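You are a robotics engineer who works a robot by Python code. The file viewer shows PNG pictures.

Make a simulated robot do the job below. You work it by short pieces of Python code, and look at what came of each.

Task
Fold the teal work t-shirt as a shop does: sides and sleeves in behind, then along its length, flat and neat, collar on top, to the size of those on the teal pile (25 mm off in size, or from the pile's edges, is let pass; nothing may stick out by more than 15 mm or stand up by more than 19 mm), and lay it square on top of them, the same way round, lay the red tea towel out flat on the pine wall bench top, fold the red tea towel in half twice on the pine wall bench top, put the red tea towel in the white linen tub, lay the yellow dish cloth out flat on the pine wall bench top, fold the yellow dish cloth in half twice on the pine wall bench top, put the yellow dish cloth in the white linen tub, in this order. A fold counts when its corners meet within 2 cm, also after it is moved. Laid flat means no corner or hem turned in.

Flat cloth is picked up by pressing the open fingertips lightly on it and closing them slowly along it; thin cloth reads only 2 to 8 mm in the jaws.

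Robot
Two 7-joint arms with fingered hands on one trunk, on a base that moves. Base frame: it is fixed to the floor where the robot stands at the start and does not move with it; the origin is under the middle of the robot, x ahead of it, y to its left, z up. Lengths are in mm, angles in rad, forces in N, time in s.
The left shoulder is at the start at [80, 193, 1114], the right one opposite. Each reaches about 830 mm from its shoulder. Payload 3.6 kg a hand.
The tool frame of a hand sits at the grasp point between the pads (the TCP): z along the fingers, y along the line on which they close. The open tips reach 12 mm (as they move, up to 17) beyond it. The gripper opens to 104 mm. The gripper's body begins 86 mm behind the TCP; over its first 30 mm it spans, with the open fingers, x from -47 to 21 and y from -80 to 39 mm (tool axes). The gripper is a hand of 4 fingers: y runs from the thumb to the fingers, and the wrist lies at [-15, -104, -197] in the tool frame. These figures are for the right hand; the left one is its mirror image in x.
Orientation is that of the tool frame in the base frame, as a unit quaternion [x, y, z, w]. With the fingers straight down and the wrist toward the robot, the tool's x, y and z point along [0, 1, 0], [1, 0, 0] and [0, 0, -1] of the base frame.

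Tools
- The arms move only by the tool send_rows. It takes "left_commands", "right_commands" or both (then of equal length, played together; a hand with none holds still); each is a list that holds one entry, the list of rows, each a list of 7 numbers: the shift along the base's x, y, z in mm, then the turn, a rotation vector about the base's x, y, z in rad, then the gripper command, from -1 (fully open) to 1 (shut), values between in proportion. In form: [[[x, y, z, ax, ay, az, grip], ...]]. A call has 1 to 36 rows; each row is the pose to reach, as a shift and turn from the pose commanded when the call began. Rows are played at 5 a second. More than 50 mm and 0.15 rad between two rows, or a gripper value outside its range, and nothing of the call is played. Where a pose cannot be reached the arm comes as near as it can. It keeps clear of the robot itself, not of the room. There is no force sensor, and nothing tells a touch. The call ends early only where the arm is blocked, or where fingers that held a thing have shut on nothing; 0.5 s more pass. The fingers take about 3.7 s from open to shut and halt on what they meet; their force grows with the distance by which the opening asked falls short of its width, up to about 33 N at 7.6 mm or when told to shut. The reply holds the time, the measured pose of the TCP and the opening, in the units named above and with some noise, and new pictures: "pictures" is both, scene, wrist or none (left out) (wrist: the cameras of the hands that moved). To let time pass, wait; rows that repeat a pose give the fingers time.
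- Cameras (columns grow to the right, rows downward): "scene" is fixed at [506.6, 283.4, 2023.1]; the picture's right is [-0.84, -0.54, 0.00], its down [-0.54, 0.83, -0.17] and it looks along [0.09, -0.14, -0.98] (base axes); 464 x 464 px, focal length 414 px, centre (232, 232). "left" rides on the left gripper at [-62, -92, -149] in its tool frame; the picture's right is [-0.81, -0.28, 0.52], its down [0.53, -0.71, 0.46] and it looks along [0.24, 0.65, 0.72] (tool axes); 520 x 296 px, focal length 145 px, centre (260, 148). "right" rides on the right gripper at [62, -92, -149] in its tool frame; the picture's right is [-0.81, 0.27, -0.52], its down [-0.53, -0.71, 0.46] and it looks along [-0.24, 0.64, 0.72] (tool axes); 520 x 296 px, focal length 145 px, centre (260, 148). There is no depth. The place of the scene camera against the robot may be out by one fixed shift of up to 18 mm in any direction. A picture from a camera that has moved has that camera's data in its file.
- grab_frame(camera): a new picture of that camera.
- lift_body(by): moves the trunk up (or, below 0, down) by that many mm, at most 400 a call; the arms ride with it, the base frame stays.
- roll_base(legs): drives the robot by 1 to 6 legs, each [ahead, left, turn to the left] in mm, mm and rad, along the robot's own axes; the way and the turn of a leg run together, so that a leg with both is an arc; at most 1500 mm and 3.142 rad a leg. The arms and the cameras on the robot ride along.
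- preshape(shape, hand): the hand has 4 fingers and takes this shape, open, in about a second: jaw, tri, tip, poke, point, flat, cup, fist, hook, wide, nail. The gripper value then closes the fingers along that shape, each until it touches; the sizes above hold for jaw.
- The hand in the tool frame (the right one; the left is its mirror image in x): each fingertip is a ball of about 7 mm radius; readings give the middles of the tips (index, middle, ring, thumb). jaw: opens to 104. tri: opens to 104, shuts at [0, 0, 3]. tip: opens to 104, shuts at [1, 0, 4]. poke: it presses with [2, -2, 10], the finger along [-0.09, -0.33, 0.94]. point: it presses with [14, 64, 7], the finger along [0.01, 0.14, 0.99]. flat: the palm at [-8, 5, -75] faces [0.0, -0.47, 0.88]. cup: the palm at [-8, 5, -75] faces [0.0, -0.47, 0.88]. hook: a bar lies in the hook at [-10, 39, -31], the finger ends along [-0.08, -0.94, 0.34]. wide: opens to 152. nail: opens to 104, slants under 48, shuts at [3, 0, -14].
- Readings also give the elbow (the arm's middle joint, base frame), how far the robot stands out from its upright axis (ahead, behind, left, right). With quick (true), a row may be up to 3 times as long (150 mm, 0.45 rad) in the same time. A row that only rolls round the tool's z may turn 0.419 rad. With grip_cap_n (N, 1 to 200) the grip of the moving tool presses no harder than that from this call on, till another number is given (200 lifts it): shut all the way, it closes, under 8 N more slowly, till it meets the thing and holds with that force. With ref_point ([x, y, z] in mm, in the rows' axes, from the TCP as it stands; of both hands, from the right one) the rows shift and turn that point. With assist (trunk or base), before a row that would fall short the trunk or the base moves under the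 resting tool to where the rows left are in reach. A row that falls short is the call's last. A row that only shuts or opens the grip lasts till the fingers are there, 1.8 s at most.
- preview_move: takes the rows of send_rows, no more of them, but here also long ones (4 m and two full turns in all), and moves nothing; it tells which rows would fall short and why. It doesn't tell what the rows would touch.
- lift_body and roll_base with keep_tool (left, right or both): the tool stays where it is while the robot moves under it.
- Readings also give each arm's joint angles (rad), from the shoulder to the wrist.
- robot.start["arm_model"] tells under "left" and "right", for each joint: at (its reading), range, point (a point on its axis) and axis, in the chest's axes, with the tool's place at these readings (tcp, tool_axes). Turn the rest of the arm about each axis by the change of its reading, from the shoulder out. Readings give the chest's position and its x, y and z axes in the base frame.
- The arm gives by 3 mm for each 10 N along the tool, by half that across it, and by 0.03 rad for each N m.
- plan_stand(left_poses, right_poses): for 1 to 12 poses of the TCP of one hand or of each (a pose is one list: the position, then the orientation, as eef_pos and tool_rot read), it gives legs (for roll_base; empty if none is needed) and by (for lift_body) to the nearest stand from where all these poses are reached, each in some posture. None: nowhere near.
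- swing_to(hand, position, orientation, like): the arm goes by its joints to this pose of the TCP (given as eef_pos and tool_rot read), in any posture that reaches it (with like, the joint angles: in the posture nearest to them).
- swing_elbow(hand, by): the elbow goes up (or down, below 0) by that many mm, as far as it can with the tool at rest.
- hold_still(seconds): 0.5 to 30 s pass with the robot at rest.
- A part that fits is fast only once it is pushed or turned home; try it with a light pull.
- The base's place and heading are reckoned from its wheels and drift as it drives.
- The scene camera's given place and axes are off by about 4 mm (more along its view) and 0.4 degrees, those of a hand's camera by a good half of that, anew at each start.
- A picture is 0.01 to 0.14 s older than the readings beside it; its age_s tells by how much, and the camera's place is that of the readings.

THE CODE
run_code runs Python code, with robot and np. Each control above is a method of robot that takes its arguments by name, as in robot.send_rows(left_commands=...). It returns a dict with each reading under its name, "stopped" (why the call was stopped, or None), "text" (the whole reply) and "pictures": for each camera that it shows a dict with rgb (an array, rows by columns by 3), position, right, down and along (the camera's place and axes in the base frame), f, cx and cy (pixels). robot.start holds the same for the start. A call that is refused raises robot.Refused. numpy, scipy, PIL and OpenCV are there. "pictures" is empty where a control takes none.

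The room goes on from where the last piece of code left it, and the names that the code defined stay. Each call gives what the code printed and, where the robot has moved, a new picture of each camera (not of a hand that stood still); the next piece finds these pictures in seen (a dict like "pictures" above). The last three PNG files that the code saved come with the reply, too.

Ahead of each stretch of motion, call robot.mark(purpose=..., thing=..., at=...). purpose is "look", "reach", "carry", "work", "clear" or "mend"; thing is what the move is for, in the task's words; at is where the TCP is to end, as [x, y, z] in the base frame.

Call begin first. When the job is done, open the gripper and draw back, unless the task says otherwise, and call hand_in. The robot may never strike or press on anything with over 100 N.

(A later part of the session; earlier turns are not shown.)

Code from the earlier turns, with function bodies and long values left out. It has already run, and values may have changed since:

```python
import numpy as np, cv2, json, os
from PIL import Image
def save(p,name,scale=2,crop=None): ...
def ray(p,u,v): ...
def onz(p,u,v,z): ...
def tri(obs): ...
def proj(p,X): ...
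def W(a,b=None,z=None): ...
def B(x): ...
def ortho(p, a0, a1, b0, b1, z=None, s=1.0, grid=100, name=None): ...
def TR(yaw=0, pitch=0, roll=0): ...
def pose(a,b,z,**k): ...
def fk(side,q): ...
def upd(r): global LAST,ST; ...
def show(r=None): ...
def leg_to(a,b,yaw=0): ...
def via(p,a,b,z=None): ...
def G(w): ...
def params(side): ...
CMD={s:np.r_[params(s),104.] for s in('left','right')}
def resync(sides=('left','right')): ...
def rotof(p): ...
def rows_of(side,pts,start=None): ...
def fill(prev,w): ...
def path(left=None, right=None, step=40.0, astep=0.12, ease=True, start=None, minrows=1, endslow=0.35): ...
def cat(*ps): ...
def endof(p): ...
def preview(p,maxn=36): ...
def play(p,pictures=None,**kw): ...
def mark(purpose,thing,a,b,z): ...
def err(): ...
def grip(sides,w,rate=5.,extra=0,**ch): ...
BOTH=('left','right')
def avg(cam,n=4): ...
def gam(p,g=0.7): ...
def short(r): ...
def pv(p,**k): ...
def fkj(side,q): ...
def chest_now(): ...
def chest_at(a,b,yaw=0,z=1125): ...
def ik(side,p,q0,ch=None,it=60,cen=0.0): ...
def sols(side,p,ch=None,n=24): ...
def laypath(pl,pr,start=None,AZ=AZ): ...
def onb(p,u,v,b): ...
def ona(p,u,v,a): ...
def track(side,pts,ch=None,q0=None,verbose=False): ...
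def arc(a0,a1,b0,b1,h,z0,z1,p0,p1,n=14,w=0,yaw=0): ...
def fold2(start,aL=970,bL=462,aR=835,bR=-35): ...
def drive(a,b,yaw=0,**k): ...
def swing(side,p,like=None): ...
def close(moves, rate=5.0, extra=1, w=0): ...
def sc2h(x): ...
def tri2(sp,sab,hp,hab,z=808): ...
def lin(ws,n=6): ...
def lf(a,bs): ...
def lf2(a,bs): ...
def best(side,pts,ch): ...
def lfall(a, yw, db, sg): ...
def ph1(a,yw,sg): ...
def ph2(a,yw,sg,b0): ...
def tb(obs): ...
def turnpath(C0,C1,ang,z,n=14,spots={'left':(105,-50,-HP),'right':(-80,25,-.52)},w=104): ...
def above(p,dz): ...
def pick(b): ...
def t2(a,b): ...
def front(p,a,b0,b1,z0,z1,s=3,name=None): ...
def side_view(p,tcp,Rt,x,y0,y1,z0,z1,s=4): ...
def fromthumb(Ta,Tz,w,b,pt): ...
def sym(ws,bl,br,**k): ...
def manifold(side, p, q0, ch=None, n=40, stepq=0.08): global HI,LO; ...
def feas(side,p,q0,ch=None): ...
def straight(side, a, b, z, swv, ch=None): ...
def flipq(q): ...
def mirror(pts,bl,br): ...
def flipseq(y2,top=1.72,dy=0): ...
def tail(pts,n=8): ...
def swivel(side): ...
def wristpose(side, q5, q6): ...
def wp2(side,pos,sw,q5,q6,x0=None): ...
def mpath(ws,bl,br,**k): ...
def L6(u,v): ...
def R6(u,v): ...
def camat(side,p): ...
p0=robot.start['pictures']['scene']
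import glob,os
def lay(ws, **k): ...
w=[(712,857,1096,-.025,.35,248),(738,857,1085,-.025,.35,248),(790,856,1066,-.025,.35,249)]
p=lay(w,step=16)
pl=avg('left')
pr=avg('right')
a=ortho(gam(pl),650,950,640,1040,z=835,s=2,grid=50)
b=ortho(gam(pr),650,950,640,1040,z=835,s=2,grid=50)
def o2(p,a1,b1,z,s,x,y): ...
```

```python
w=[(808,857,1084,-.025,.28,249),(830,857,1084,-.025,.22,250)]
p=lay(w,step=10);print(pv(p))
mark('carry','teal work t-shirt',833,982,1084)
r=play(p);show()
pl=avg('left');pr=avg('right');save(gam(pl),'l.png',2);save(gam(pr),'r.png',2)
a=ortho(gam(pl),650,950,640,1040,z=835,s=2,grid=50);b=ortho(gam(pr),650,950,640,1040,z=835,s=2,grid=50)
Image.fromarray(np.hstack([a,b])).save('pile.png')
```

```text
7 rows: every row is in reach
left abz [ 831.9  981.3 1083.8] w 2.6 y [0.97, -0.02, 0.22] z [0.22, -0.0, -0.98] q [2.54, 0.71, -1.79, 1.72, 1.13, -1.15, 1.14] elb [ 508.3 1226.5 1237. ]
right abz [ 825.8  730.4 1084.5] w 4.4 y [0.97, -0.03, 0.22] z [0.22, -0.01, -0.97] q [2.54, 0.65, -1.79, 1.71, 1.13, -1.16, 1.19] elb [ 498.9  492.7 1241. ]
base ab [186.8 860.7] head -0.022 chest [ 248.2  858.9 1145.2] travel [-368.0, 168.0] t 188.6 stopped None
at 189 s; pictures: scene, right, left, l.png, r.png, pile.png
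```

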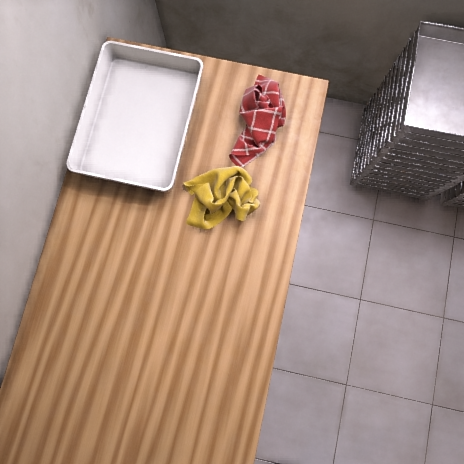

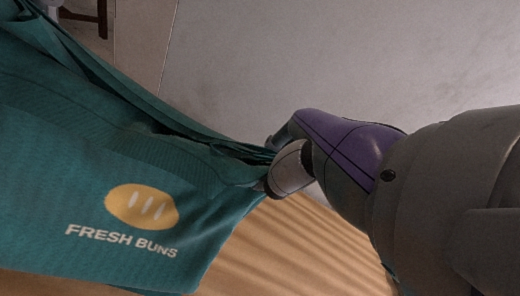

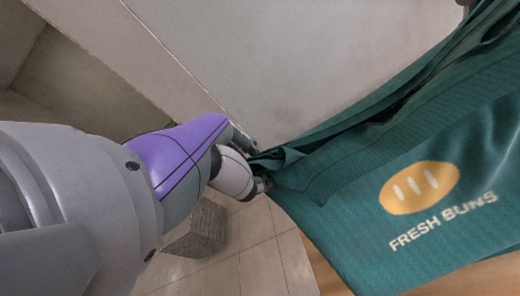

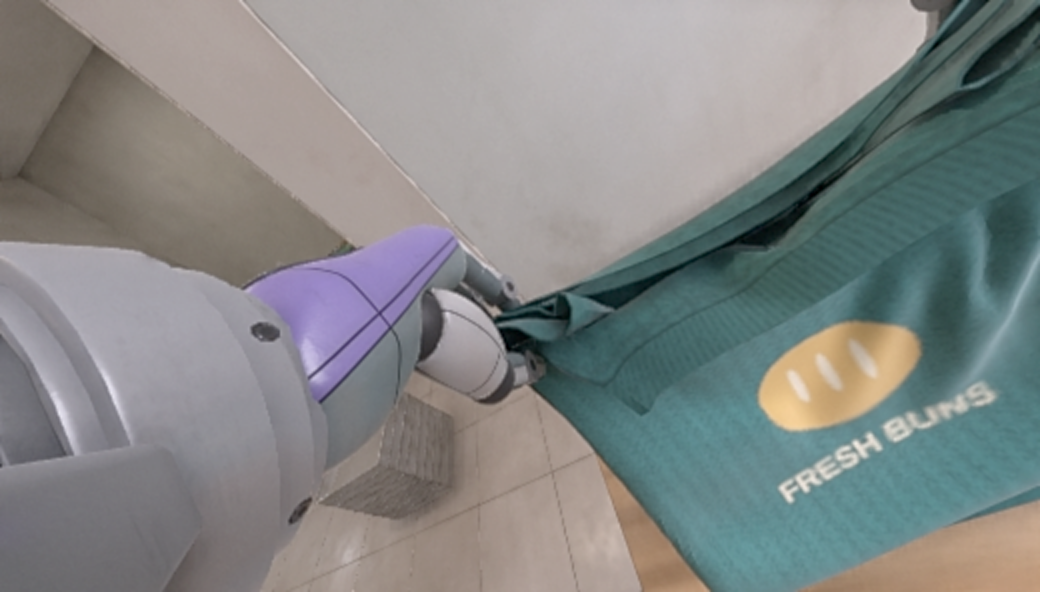

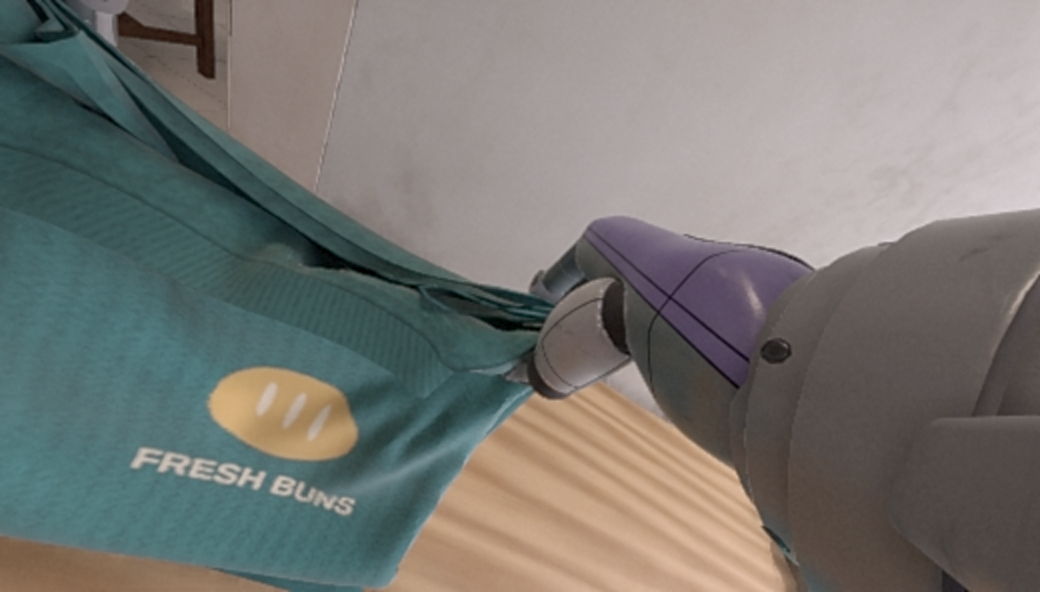

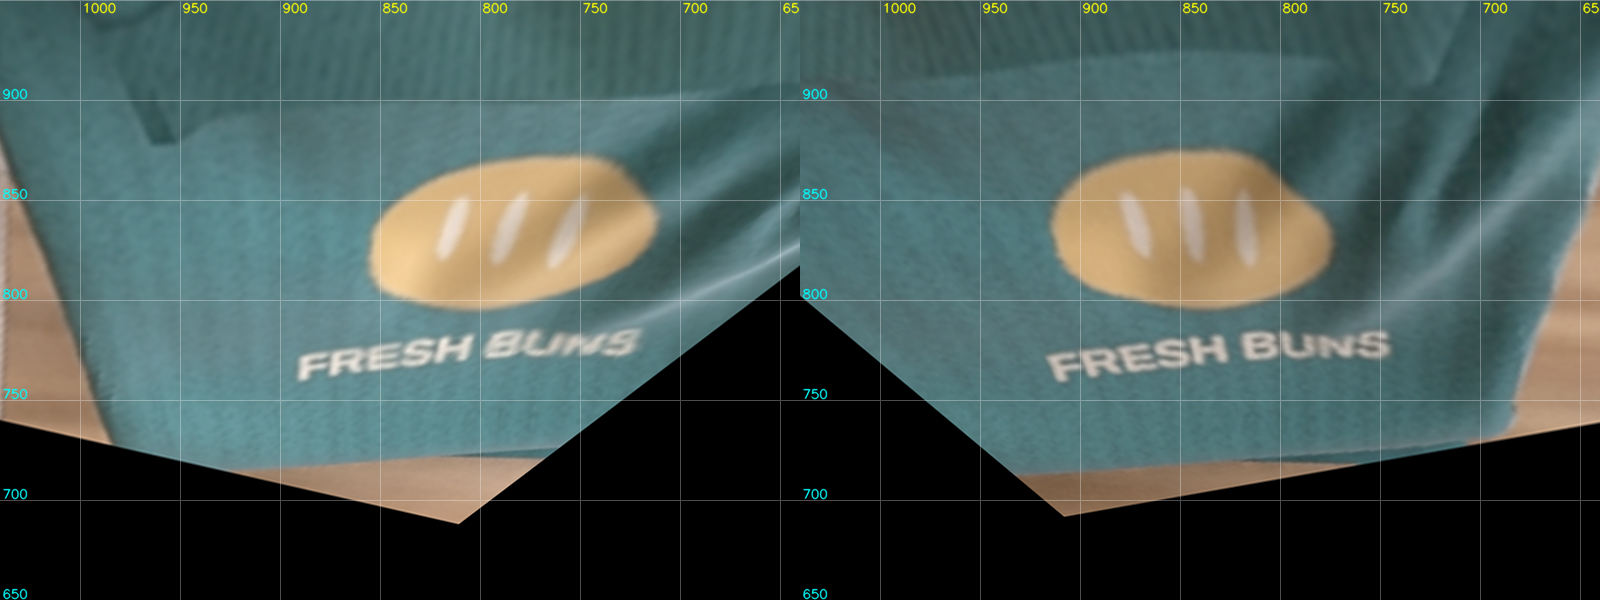

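```python
T={}
for n,l,r_ in [('stripe',(511,228),(1192,226)),('F',(303,366),(1056,368)),('H',(455,348),(1212,348)),('B',(500,345),(1256,346)),('S',(623,343),(1376,345))]:
    T[n]=tb([o2(pl,950,1040,835,2,*l),o2(pr,950,1040,835,2,r_[0]-800,r_[1])]);print(n,*T[n])
for z in (801,815,825,835,845):
    print(z,'cornerR',B(onz(pr,194,292,z)),'foldL',B(onz(pr,5,268,z)),'foldmid',B(onz(pl,470,264,z)))
save(gam(pr,.6),'r.png',6,crop=(0,200,240,296));save(gam(pl,.6),'l.png',6,crop=(320,190,520,296))
```

```text
stripe [794.7 828.2 953.8] [0.1, 0.1]
F [756.9 893.7 893.2] [0.6, 0.6]
H [765.8 828.3 888.9] [0.2, 0.2]
B [766.7 809.4 889.9] [0.4, 0.4]
S [766.7 758.5 892.9] [0.6, 0.6]
801 cornerR [738.5 677.1 801. ] foldL [713.7 940.7 801. ] foldmid [723.5 813.2 801. ]
815 cornerR [737.3 681.1 815. ] foldL [713.4 935.7 815. ] foldmid [722.9 816.9 815. ]
825 cornerR [736.4 684.  825. ] foldL [713.1 932.1 825. ] foldmid [722.5 819.6 825. ]
835 cornerR [735.6 686.9 835. ] foldL [712.9 928.5 835. ] foldmid [722.1 822.2 835. ]
845 cornerR [734.7 689.7 845. ] foldL [712.6 924.9 845. ] foldmid [721.7 824.9 845. ]
at 189 s; pictures: r.png, l.png
```

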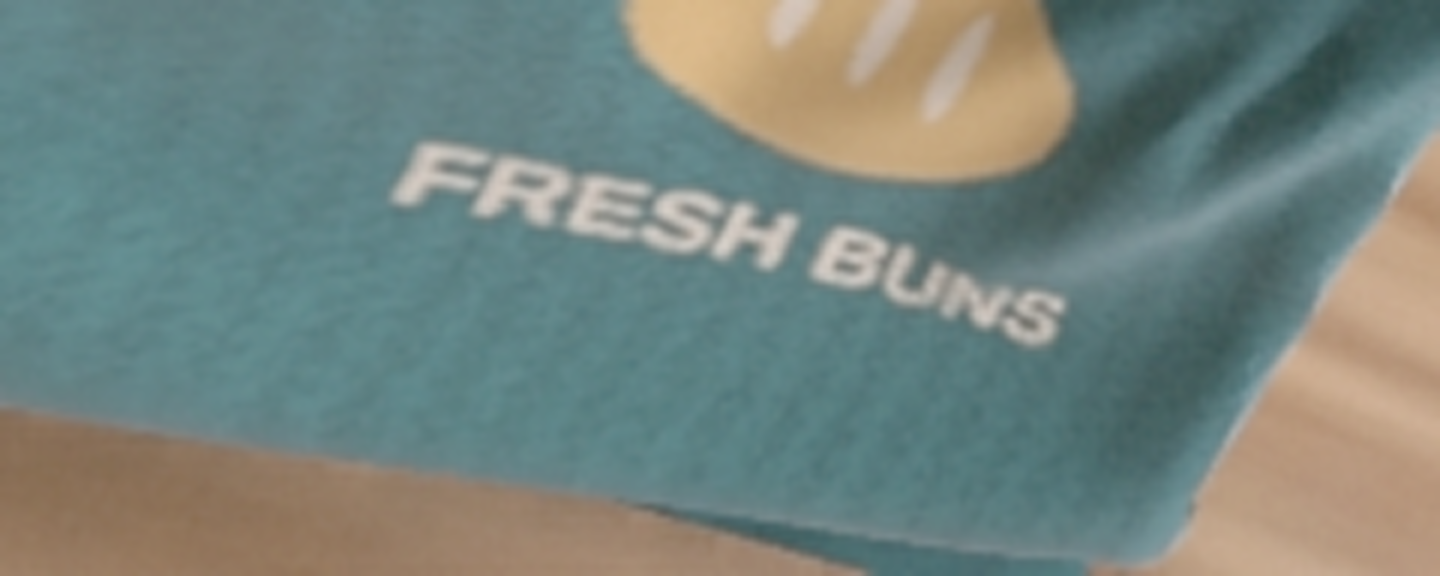

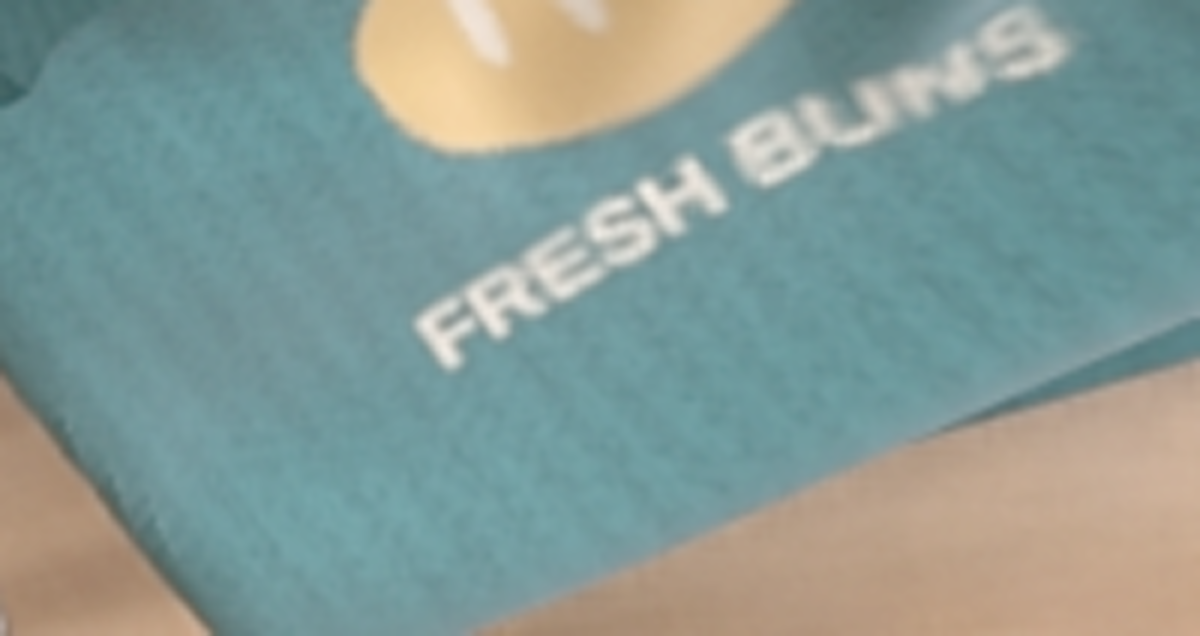

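```python
w=[(851,857,1040,-.035,.24,250),(882,856,990,-.04,.27,250),(942,854,924,-.04,.33,250),(1004,852,856,-.04,.40,250)]
p=lay(w,step=18);print(pv(p))
mark('carry','teal work t-shirt',1009,977,856)
r=play(p);show()
pl=avg('left');pr=avg('right');save(gam(pl),'l.png',2);save(gam(pr),'r.png',2)
a=ortho(gam(pl),750,1150,640,1040,z=842,s=2,grid=50);b=ortho(gam(pr),750,1150,640,1040,z=842,s=2,grid=50)
Image.fromarray(np.hstack([a,b])).save('pile.png')
```

```text
18 rows: every row is in reach
left abz [1006.   976.5  861.3] w 2.3 y [0.92, -0.04, 0.39] z [0.39, -0.02, -0.92] q [1.96, 0.26, -1.84, 0.7, 0.75, -0.44, 1.14] elb [ 575.7 1096.4 1083. ]
right abz [995.7 726.7 861.1] w 4.4 y [0.92, -0.04, 0.39] z [0.39, -0.01, -0.92] q [1.97, 0.22, -1.87, 0.72, 0.69, -0.51, 1.26] elb [ 566.  617. 1085.]
base ab [186.7 860.7] head -0.022 chest [ 245.8  858.8 1145.5] travel [-368.0, 168.0] t 193.1 stopped None
at 193 s; pictures: scene, right, left, l.png, r.png, pile.png
```

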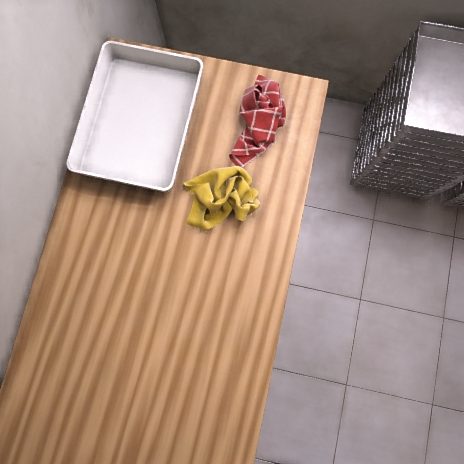

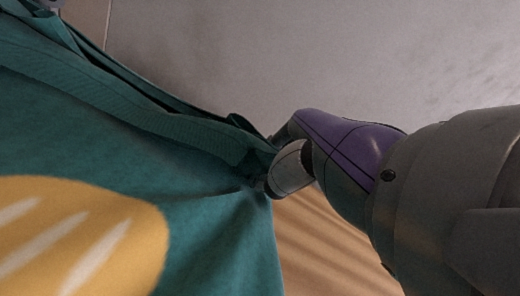

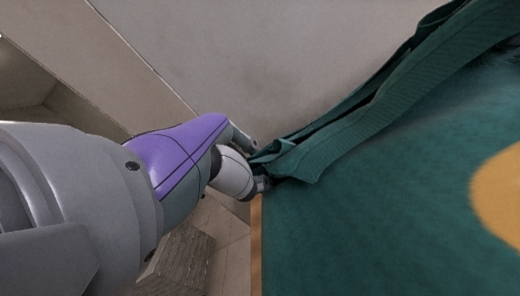

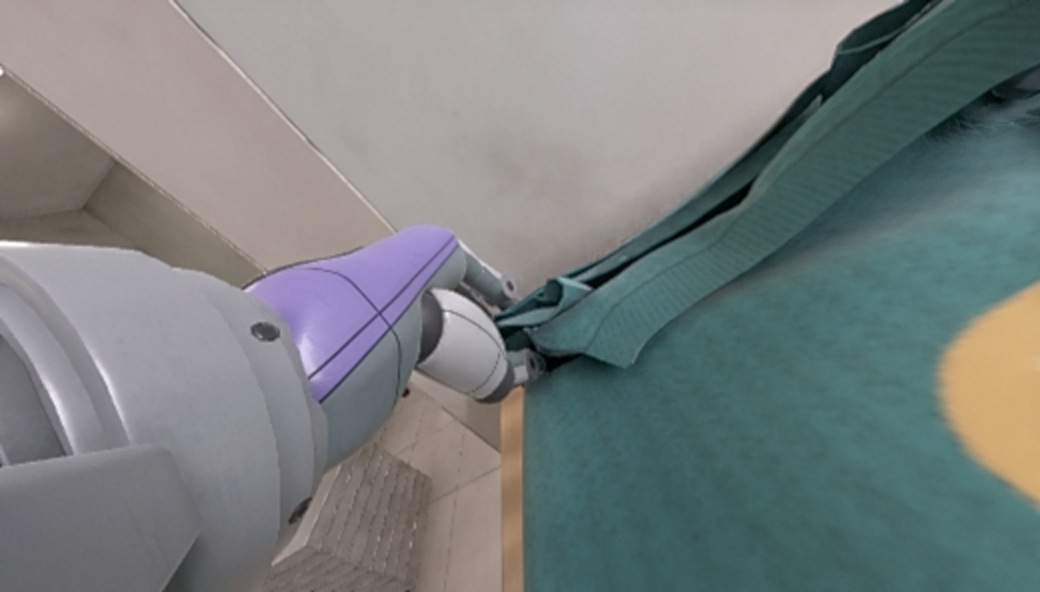

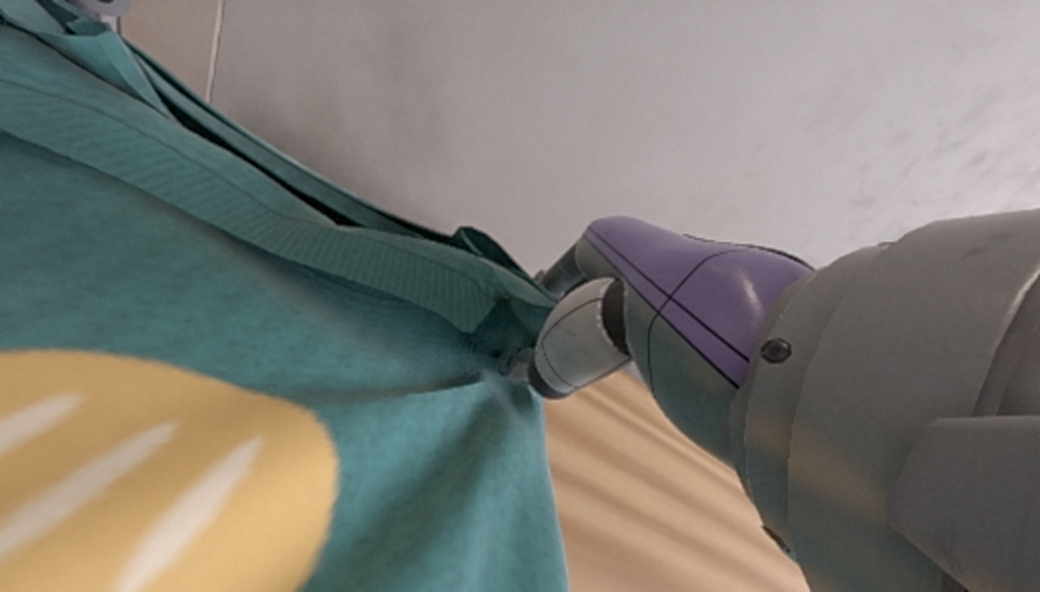

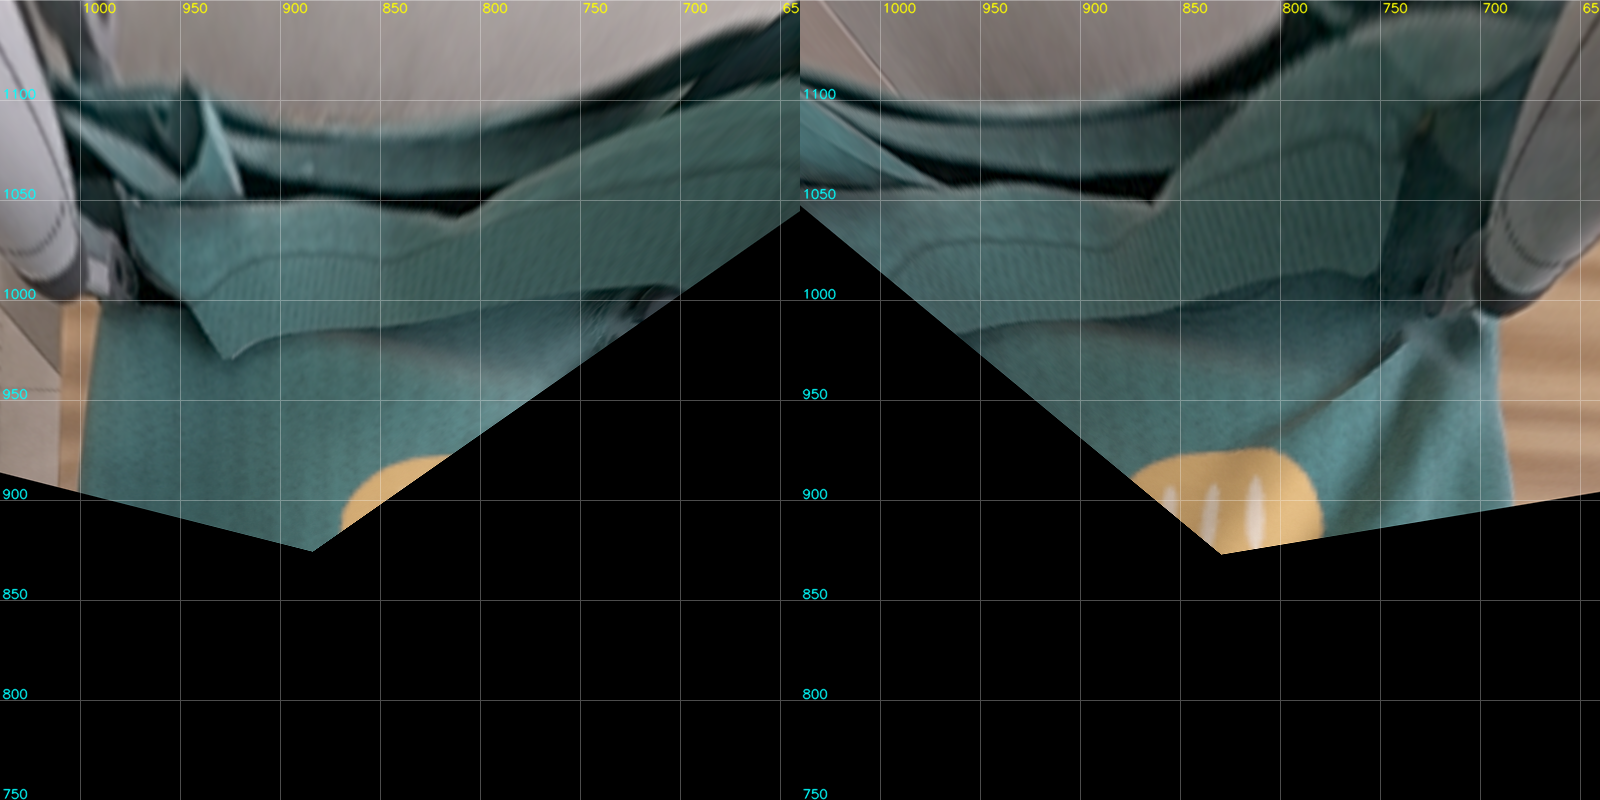

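```python
mark('work','teal work t-shirt',1102,975,866)
p=close({'left':dict(a=1019,z=866),'right':dict(a=1009,z=866)},rate=6,extra=1,w=24)
r=play(p);show()
r=upd(robot.roll_base(legs=[[80,0,0]]));resync();show()
pl=avg('left');pr=avg('right');save(gam(pl),'l.png',2);save(gam(pr),'r.png',2)
a=ortho(gam(pl),850,1200,640,1040,z=850,s=2,grid=50);b=ortho(gam(pr),850,1200,640,1040,z=850,s=2,grid=50)
Image.fromarray(np.hstack([a,b])).save('pile.png')
```

```text
left abz [1017.  976.  866.] w 24.4 y [0.92, -0.04, 0.39] z [0.39, -0.01, -0.92] q [1.96, 0.21, -1.84, 0.58, 0.88, -0.4, 1.01] elb [ 577.9 1079.5 1083. ]
right abz [1007.2  725.6  866.1] w 22.4 y [0.92, -0.04, 0.39] z [0.39, -0.01, -0.92] q [1.97, 0.17, -1.86, 0.61, 0.78, -0.47, 1.15] elb [ 567.6  632.4 1084. ]
base ab [186.8 860.6] head -0.022 chest [ 248.   858.7 1145.2] travel [-368.0, 168.0] t 195.0 stopped None
left abz [1097.6  974.9  866. ] w 16.9 y [0.92, -0.04, 0.39] z [0.39, -0.01, -0.92] q [1.96, 0.21, -1.84, 0.58, 0.88, -0.4, 1.01] elb [ 657.6 1078.3 1083. ]
right abz [1088.1  724.2  866.3] w 10.7 y [0.92, -0.03, 0.39] z [0.39, -0.01, -0.92] q [1.97, 0.17, -1.86, 0.61, 0.78, -0.47, 1.15] elb [ 649.1  630.5 1084. ]
base ab [270.7 858.5] head -0.026 chest [ 328.6  856.7 1145.3] travel [-368.0, 168.0] t 196.8 stopped None
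at 197 s; pictures: scene, right, left, l.png, r.png, pile.png
```

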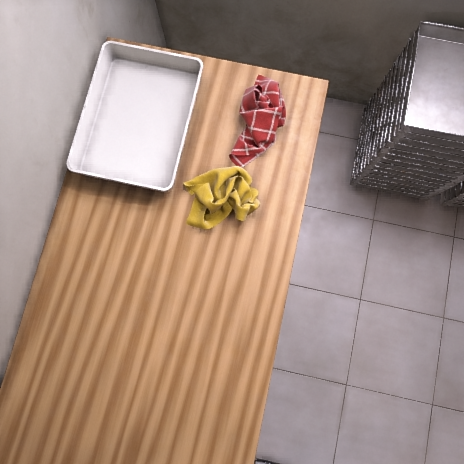

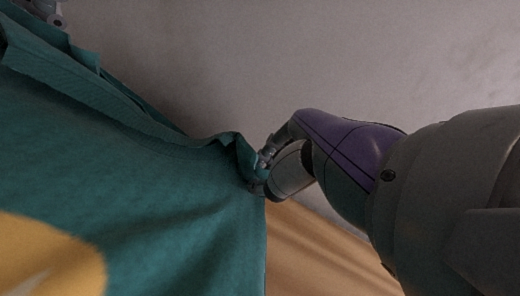

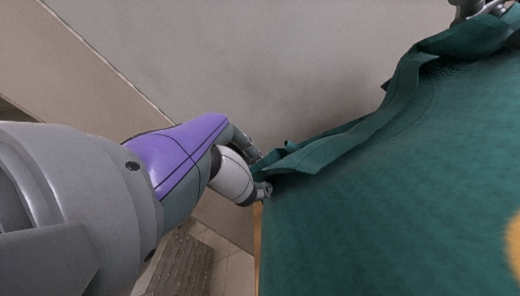

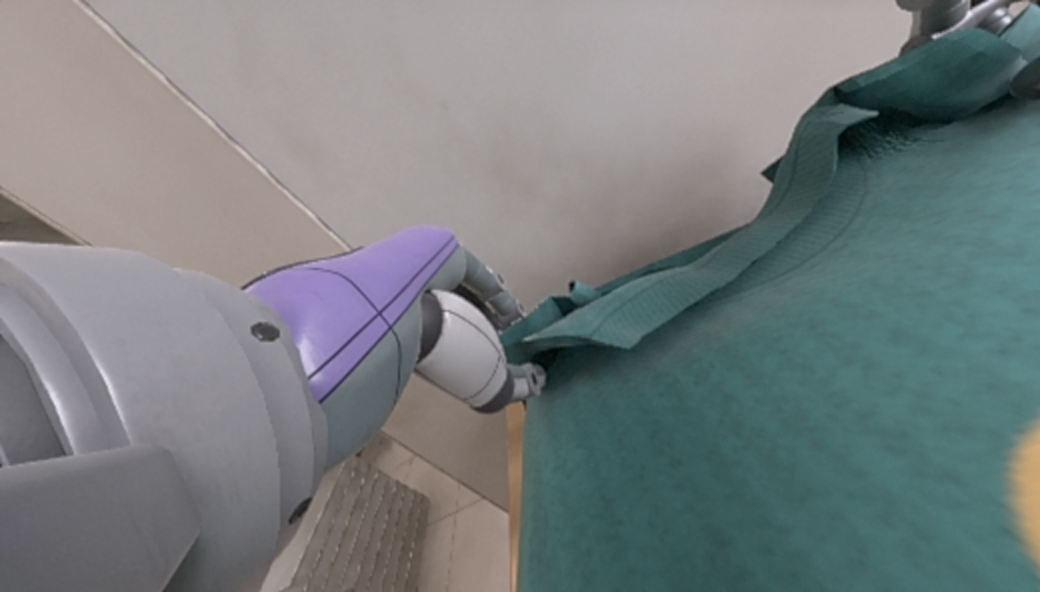

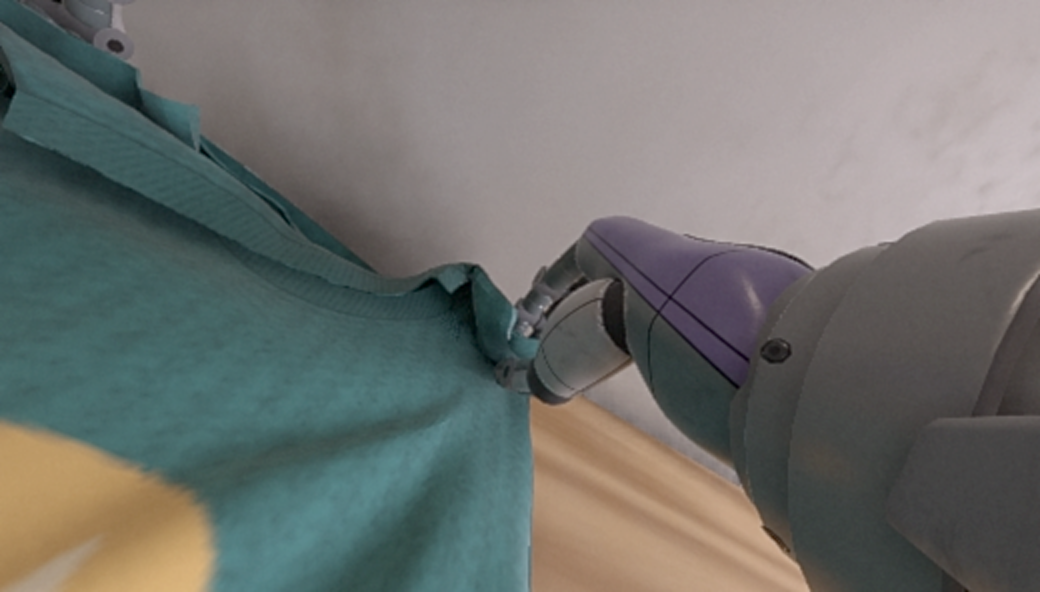

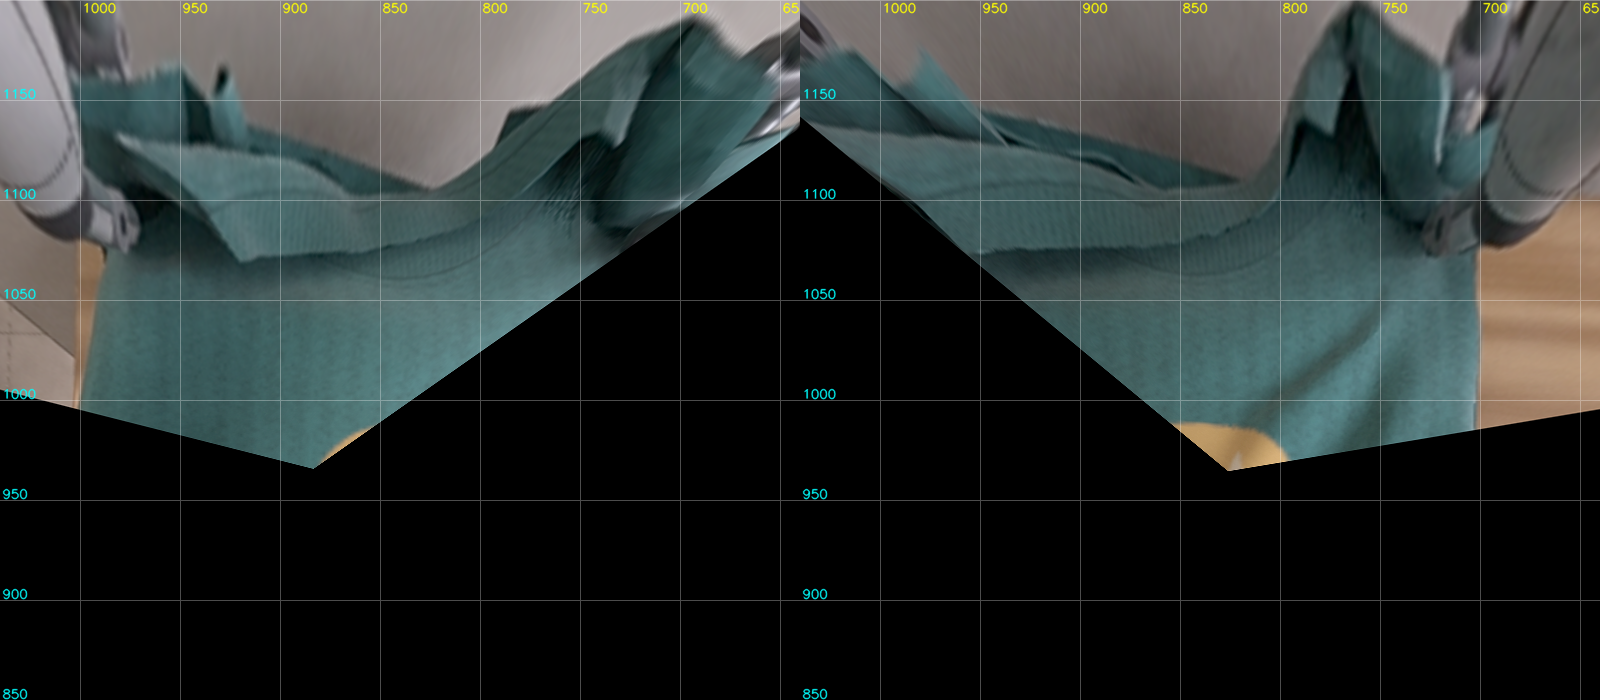

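```python
print(LAST['text'])
save(gam(pl,.55),'l.png',6,crop=(180,90,400,240));save(gam(pr,.55),'r.png',6,crop=(160,90,380,240))
save(gam(pl,.55),'l2.png',6,crop=(350,0,520,130))
```

```text
time_s: 196.8
left_eef_pos: [683.2, 1299.4, 866.0]
left_tool_rot: [0.575, 0.794, 0.162, 0.116]
left_gripper_width: 16.9
left_shape: jaw
left_fingertips: [[-5.4, 16.7, 3.8], [11.0, 12.8, 3.5], [28.1, 10.4, 0.0], [-0.8, -14.0, 2.3]]
left_joint angles: [1.96, 0.206, -1.843, 0.585, 0.876, -0.405, 1.009]
left_elbow: [235.0, 1241.0, 1083.0]
right_eef_pos: [762.7, 1061.5, 866.3]
right_tool_rot: [0.572, 0.796, 0.162, 0.115]
right_gripper_width: 10.7
right_shape: jaw
right_fingertips: [[6.2, 14.2, 4.4], [-10.4, 12.3, 4.8], [-28.4, 8.1, 0.2], [1.3, -12.2, 2.9]]
right_joint angles: [1.967, 0.171, -1.861, 0.613, 0.784, -0.471, 1.152]
right_elbow: [385.0, 819.0, 1084.0]
trunk travel left (down, up): [-368.0, 168.0]
robot x, y, heading: [-49.5, 898.8, 0.334]
stands out: [860.0, 270.0, 300.0, 290.0]
chest position: [5.3, 917.6, 1145.3]
chest axes: [[0.813, 0.285, -0.5078], [-0.3308, 0.9437, 0.0], [0.4792, 0.168, 0.8615]]
at 197 s; pictures: l.png, r.png, l2.png
```

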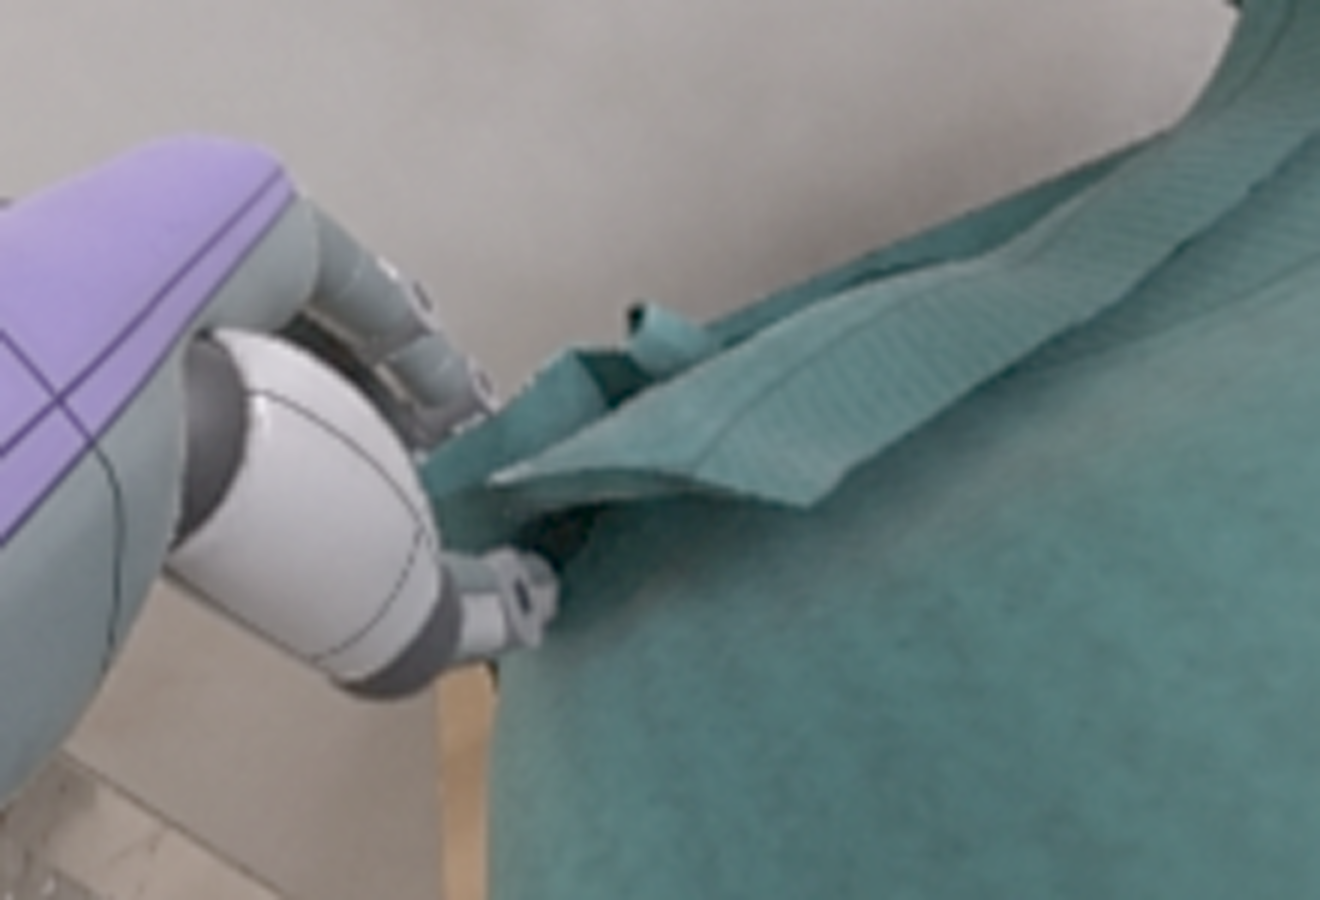

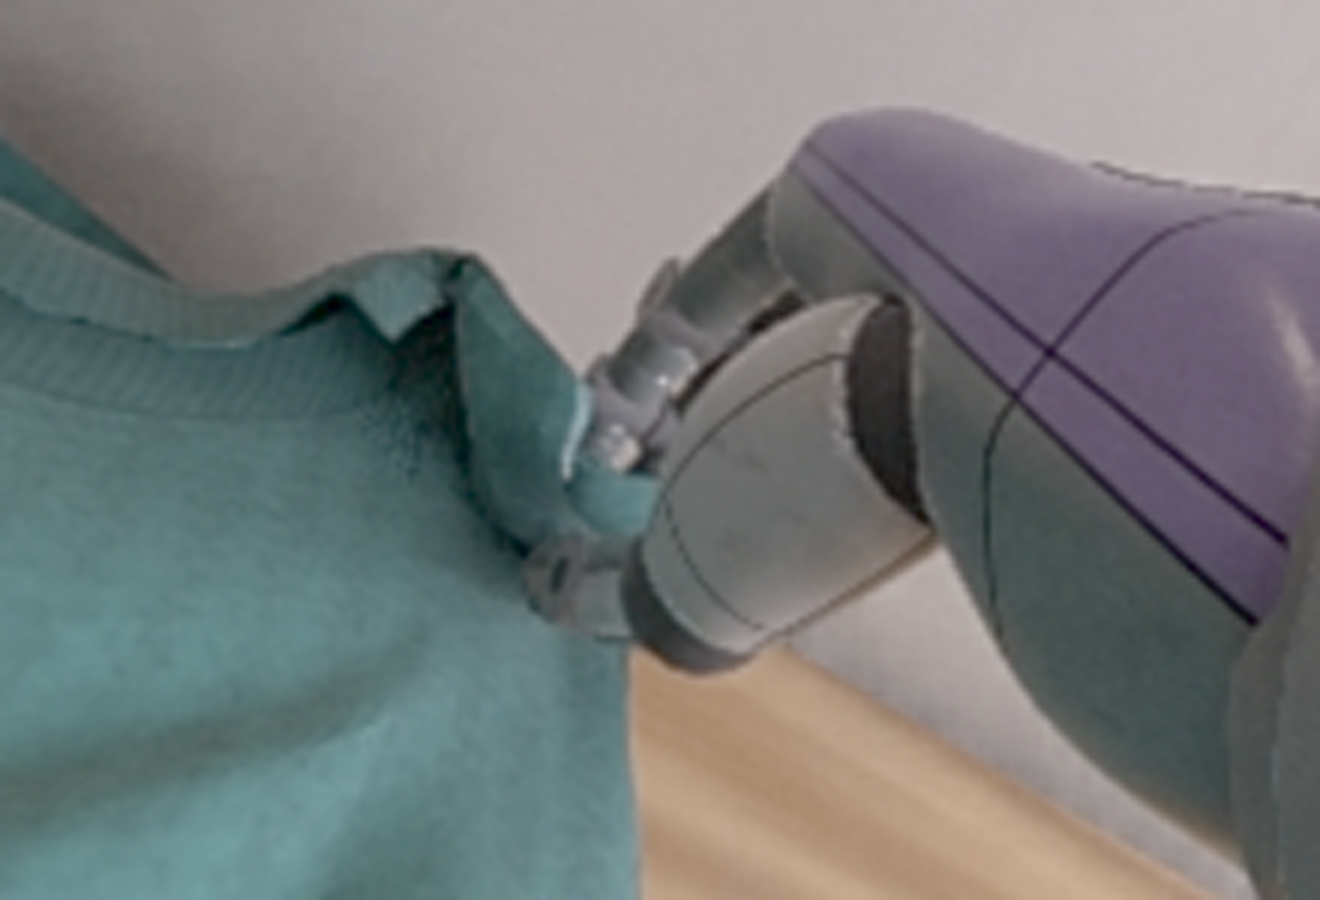

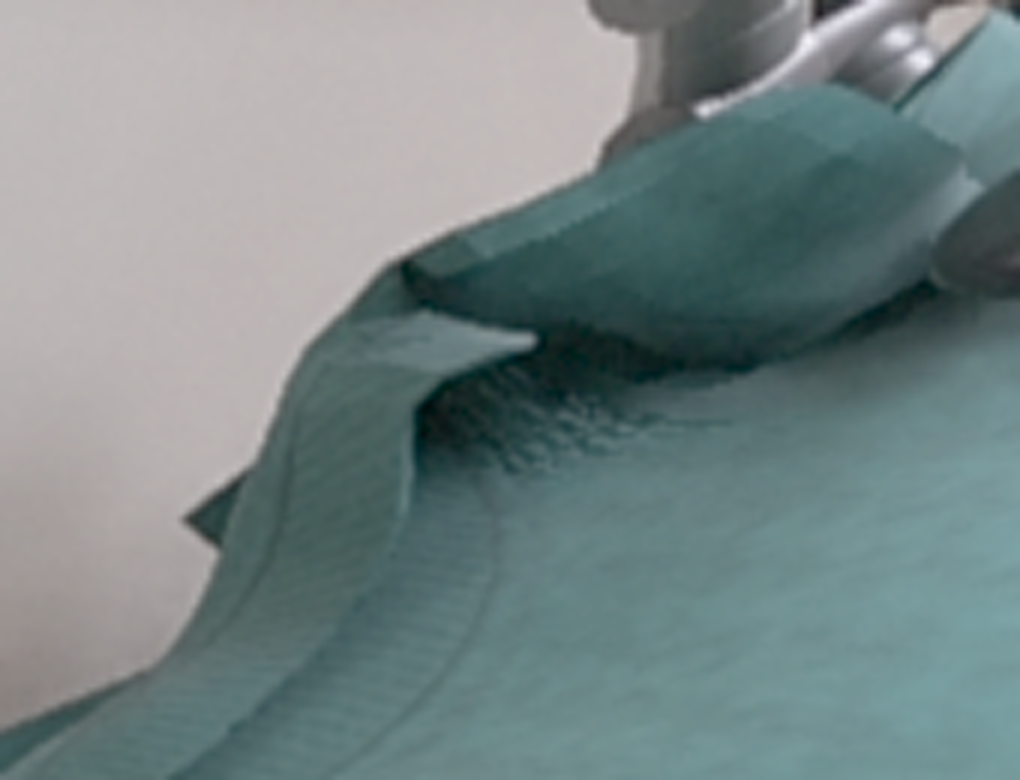

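```python
print('wall',B(onz(pr,292,199.5,801)),B(onz(pr,366,243,801)))
print('collar R tip',tb([(pl,350+540/6,340/6),(pr,160+392/6,90+342/6)]))
print('flap top R',tb([(pl,350+405/6,265/6),(pr,160+462/6,90+260/6)]))
print('collar L tip',tb([(pl,180+808/6,90+507/6),(pr,2,63)]))
print('hem L corner',tb([(pl,180+637/6,90+305/6),(pr,98,53)]))
print('neck low',tb([o2(pl,1200,1040,850,2,380,278),o2(pr,1200,1040,850,2,390,275)]))
```

```text
wall [1162.5  592.2  801. ] [1152.6  343.   801. ]
collar R tip (array([1083.1,  778. ,  880.2]), [0.8, 0.8])
flap top R (array([1103.6,  774. ,  891.9]), [0.8, 0.8])
collar L tip (array([1044.7,  919.6,  875.6]), [1.2, 1.2])
hem L corner (array([1108.9,  925. ,  882.3]), [1.3, 1.3])
neck low (array([1066.2,  847. ,  845.3]), [0.6, 0.6])
at 197 s; pictures: none, as the robot has not moved
```

```python
mark('mend','teal work t-shirt',800,935,960)
for s in BOTH: CMD[s][6]=16
p1=close({'left':dict(a=1094,z=869),'right':dict(a=1085,z=869)},rate=8,extra=1,w=46)
p2=path(left=[dict(a=1090,z=925),dict(a=1010,b=965,z=965,pitch=.33),dict(a=800,b=935,z=965,pitch=.12,yaw=-.03)],right=[dict(a=1081,z=925),dict(a=1003,b=732,z=965,pitch=.33),dict(a=795,b=755,z=965,pitch=.12,yaw=-.03)],start=endof(p1),step=36)
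p=cat(p1,p2);print(pv(p));r=play(p);show()
pl=avg('left');pr=avg('right');save(gam(pl),'l.png',2);save(gam(pr),'r.png',2)
a=ortho(gam(pl),650,1200,640,1060,z=838,s=1.8,grid=50);b=ortho(gam(pr),650,1200,640,1060,z=838,s=1.8,grid=50)
Image.fromarray(np.hstack([a,b])).save('pile.png')
```

```text
17 rows: every row is in reach
left abz [800.2 935.2 965. ] w 45.8 y [0.99, -0.03, 0.12] z [0.12, 0.0, -0.99] q [2.36, 0.73, -1.82, 2.15, 0.91, -1.33, 1.55] elb [ 599.3 1229.7 1192. ]
right abz [795.  754.9 965.3] w 46.3 y [0.99, -0.03, 0.12] z [0.12, -0.0, -0.99] q [2.37, 0.73, -1.83, 2.16, 0.91, -1.33, 1.57] elb [ 581.6  471.1 1194. ]
base ab [270.9 858.5] head -0.026 chest [ 328.8  856.9 1145.2] travel [-368.0, 168.0] t 200.7 stopped None
at 201 s; pictures: scene, right, left, l.png, r.png, pile.png
```

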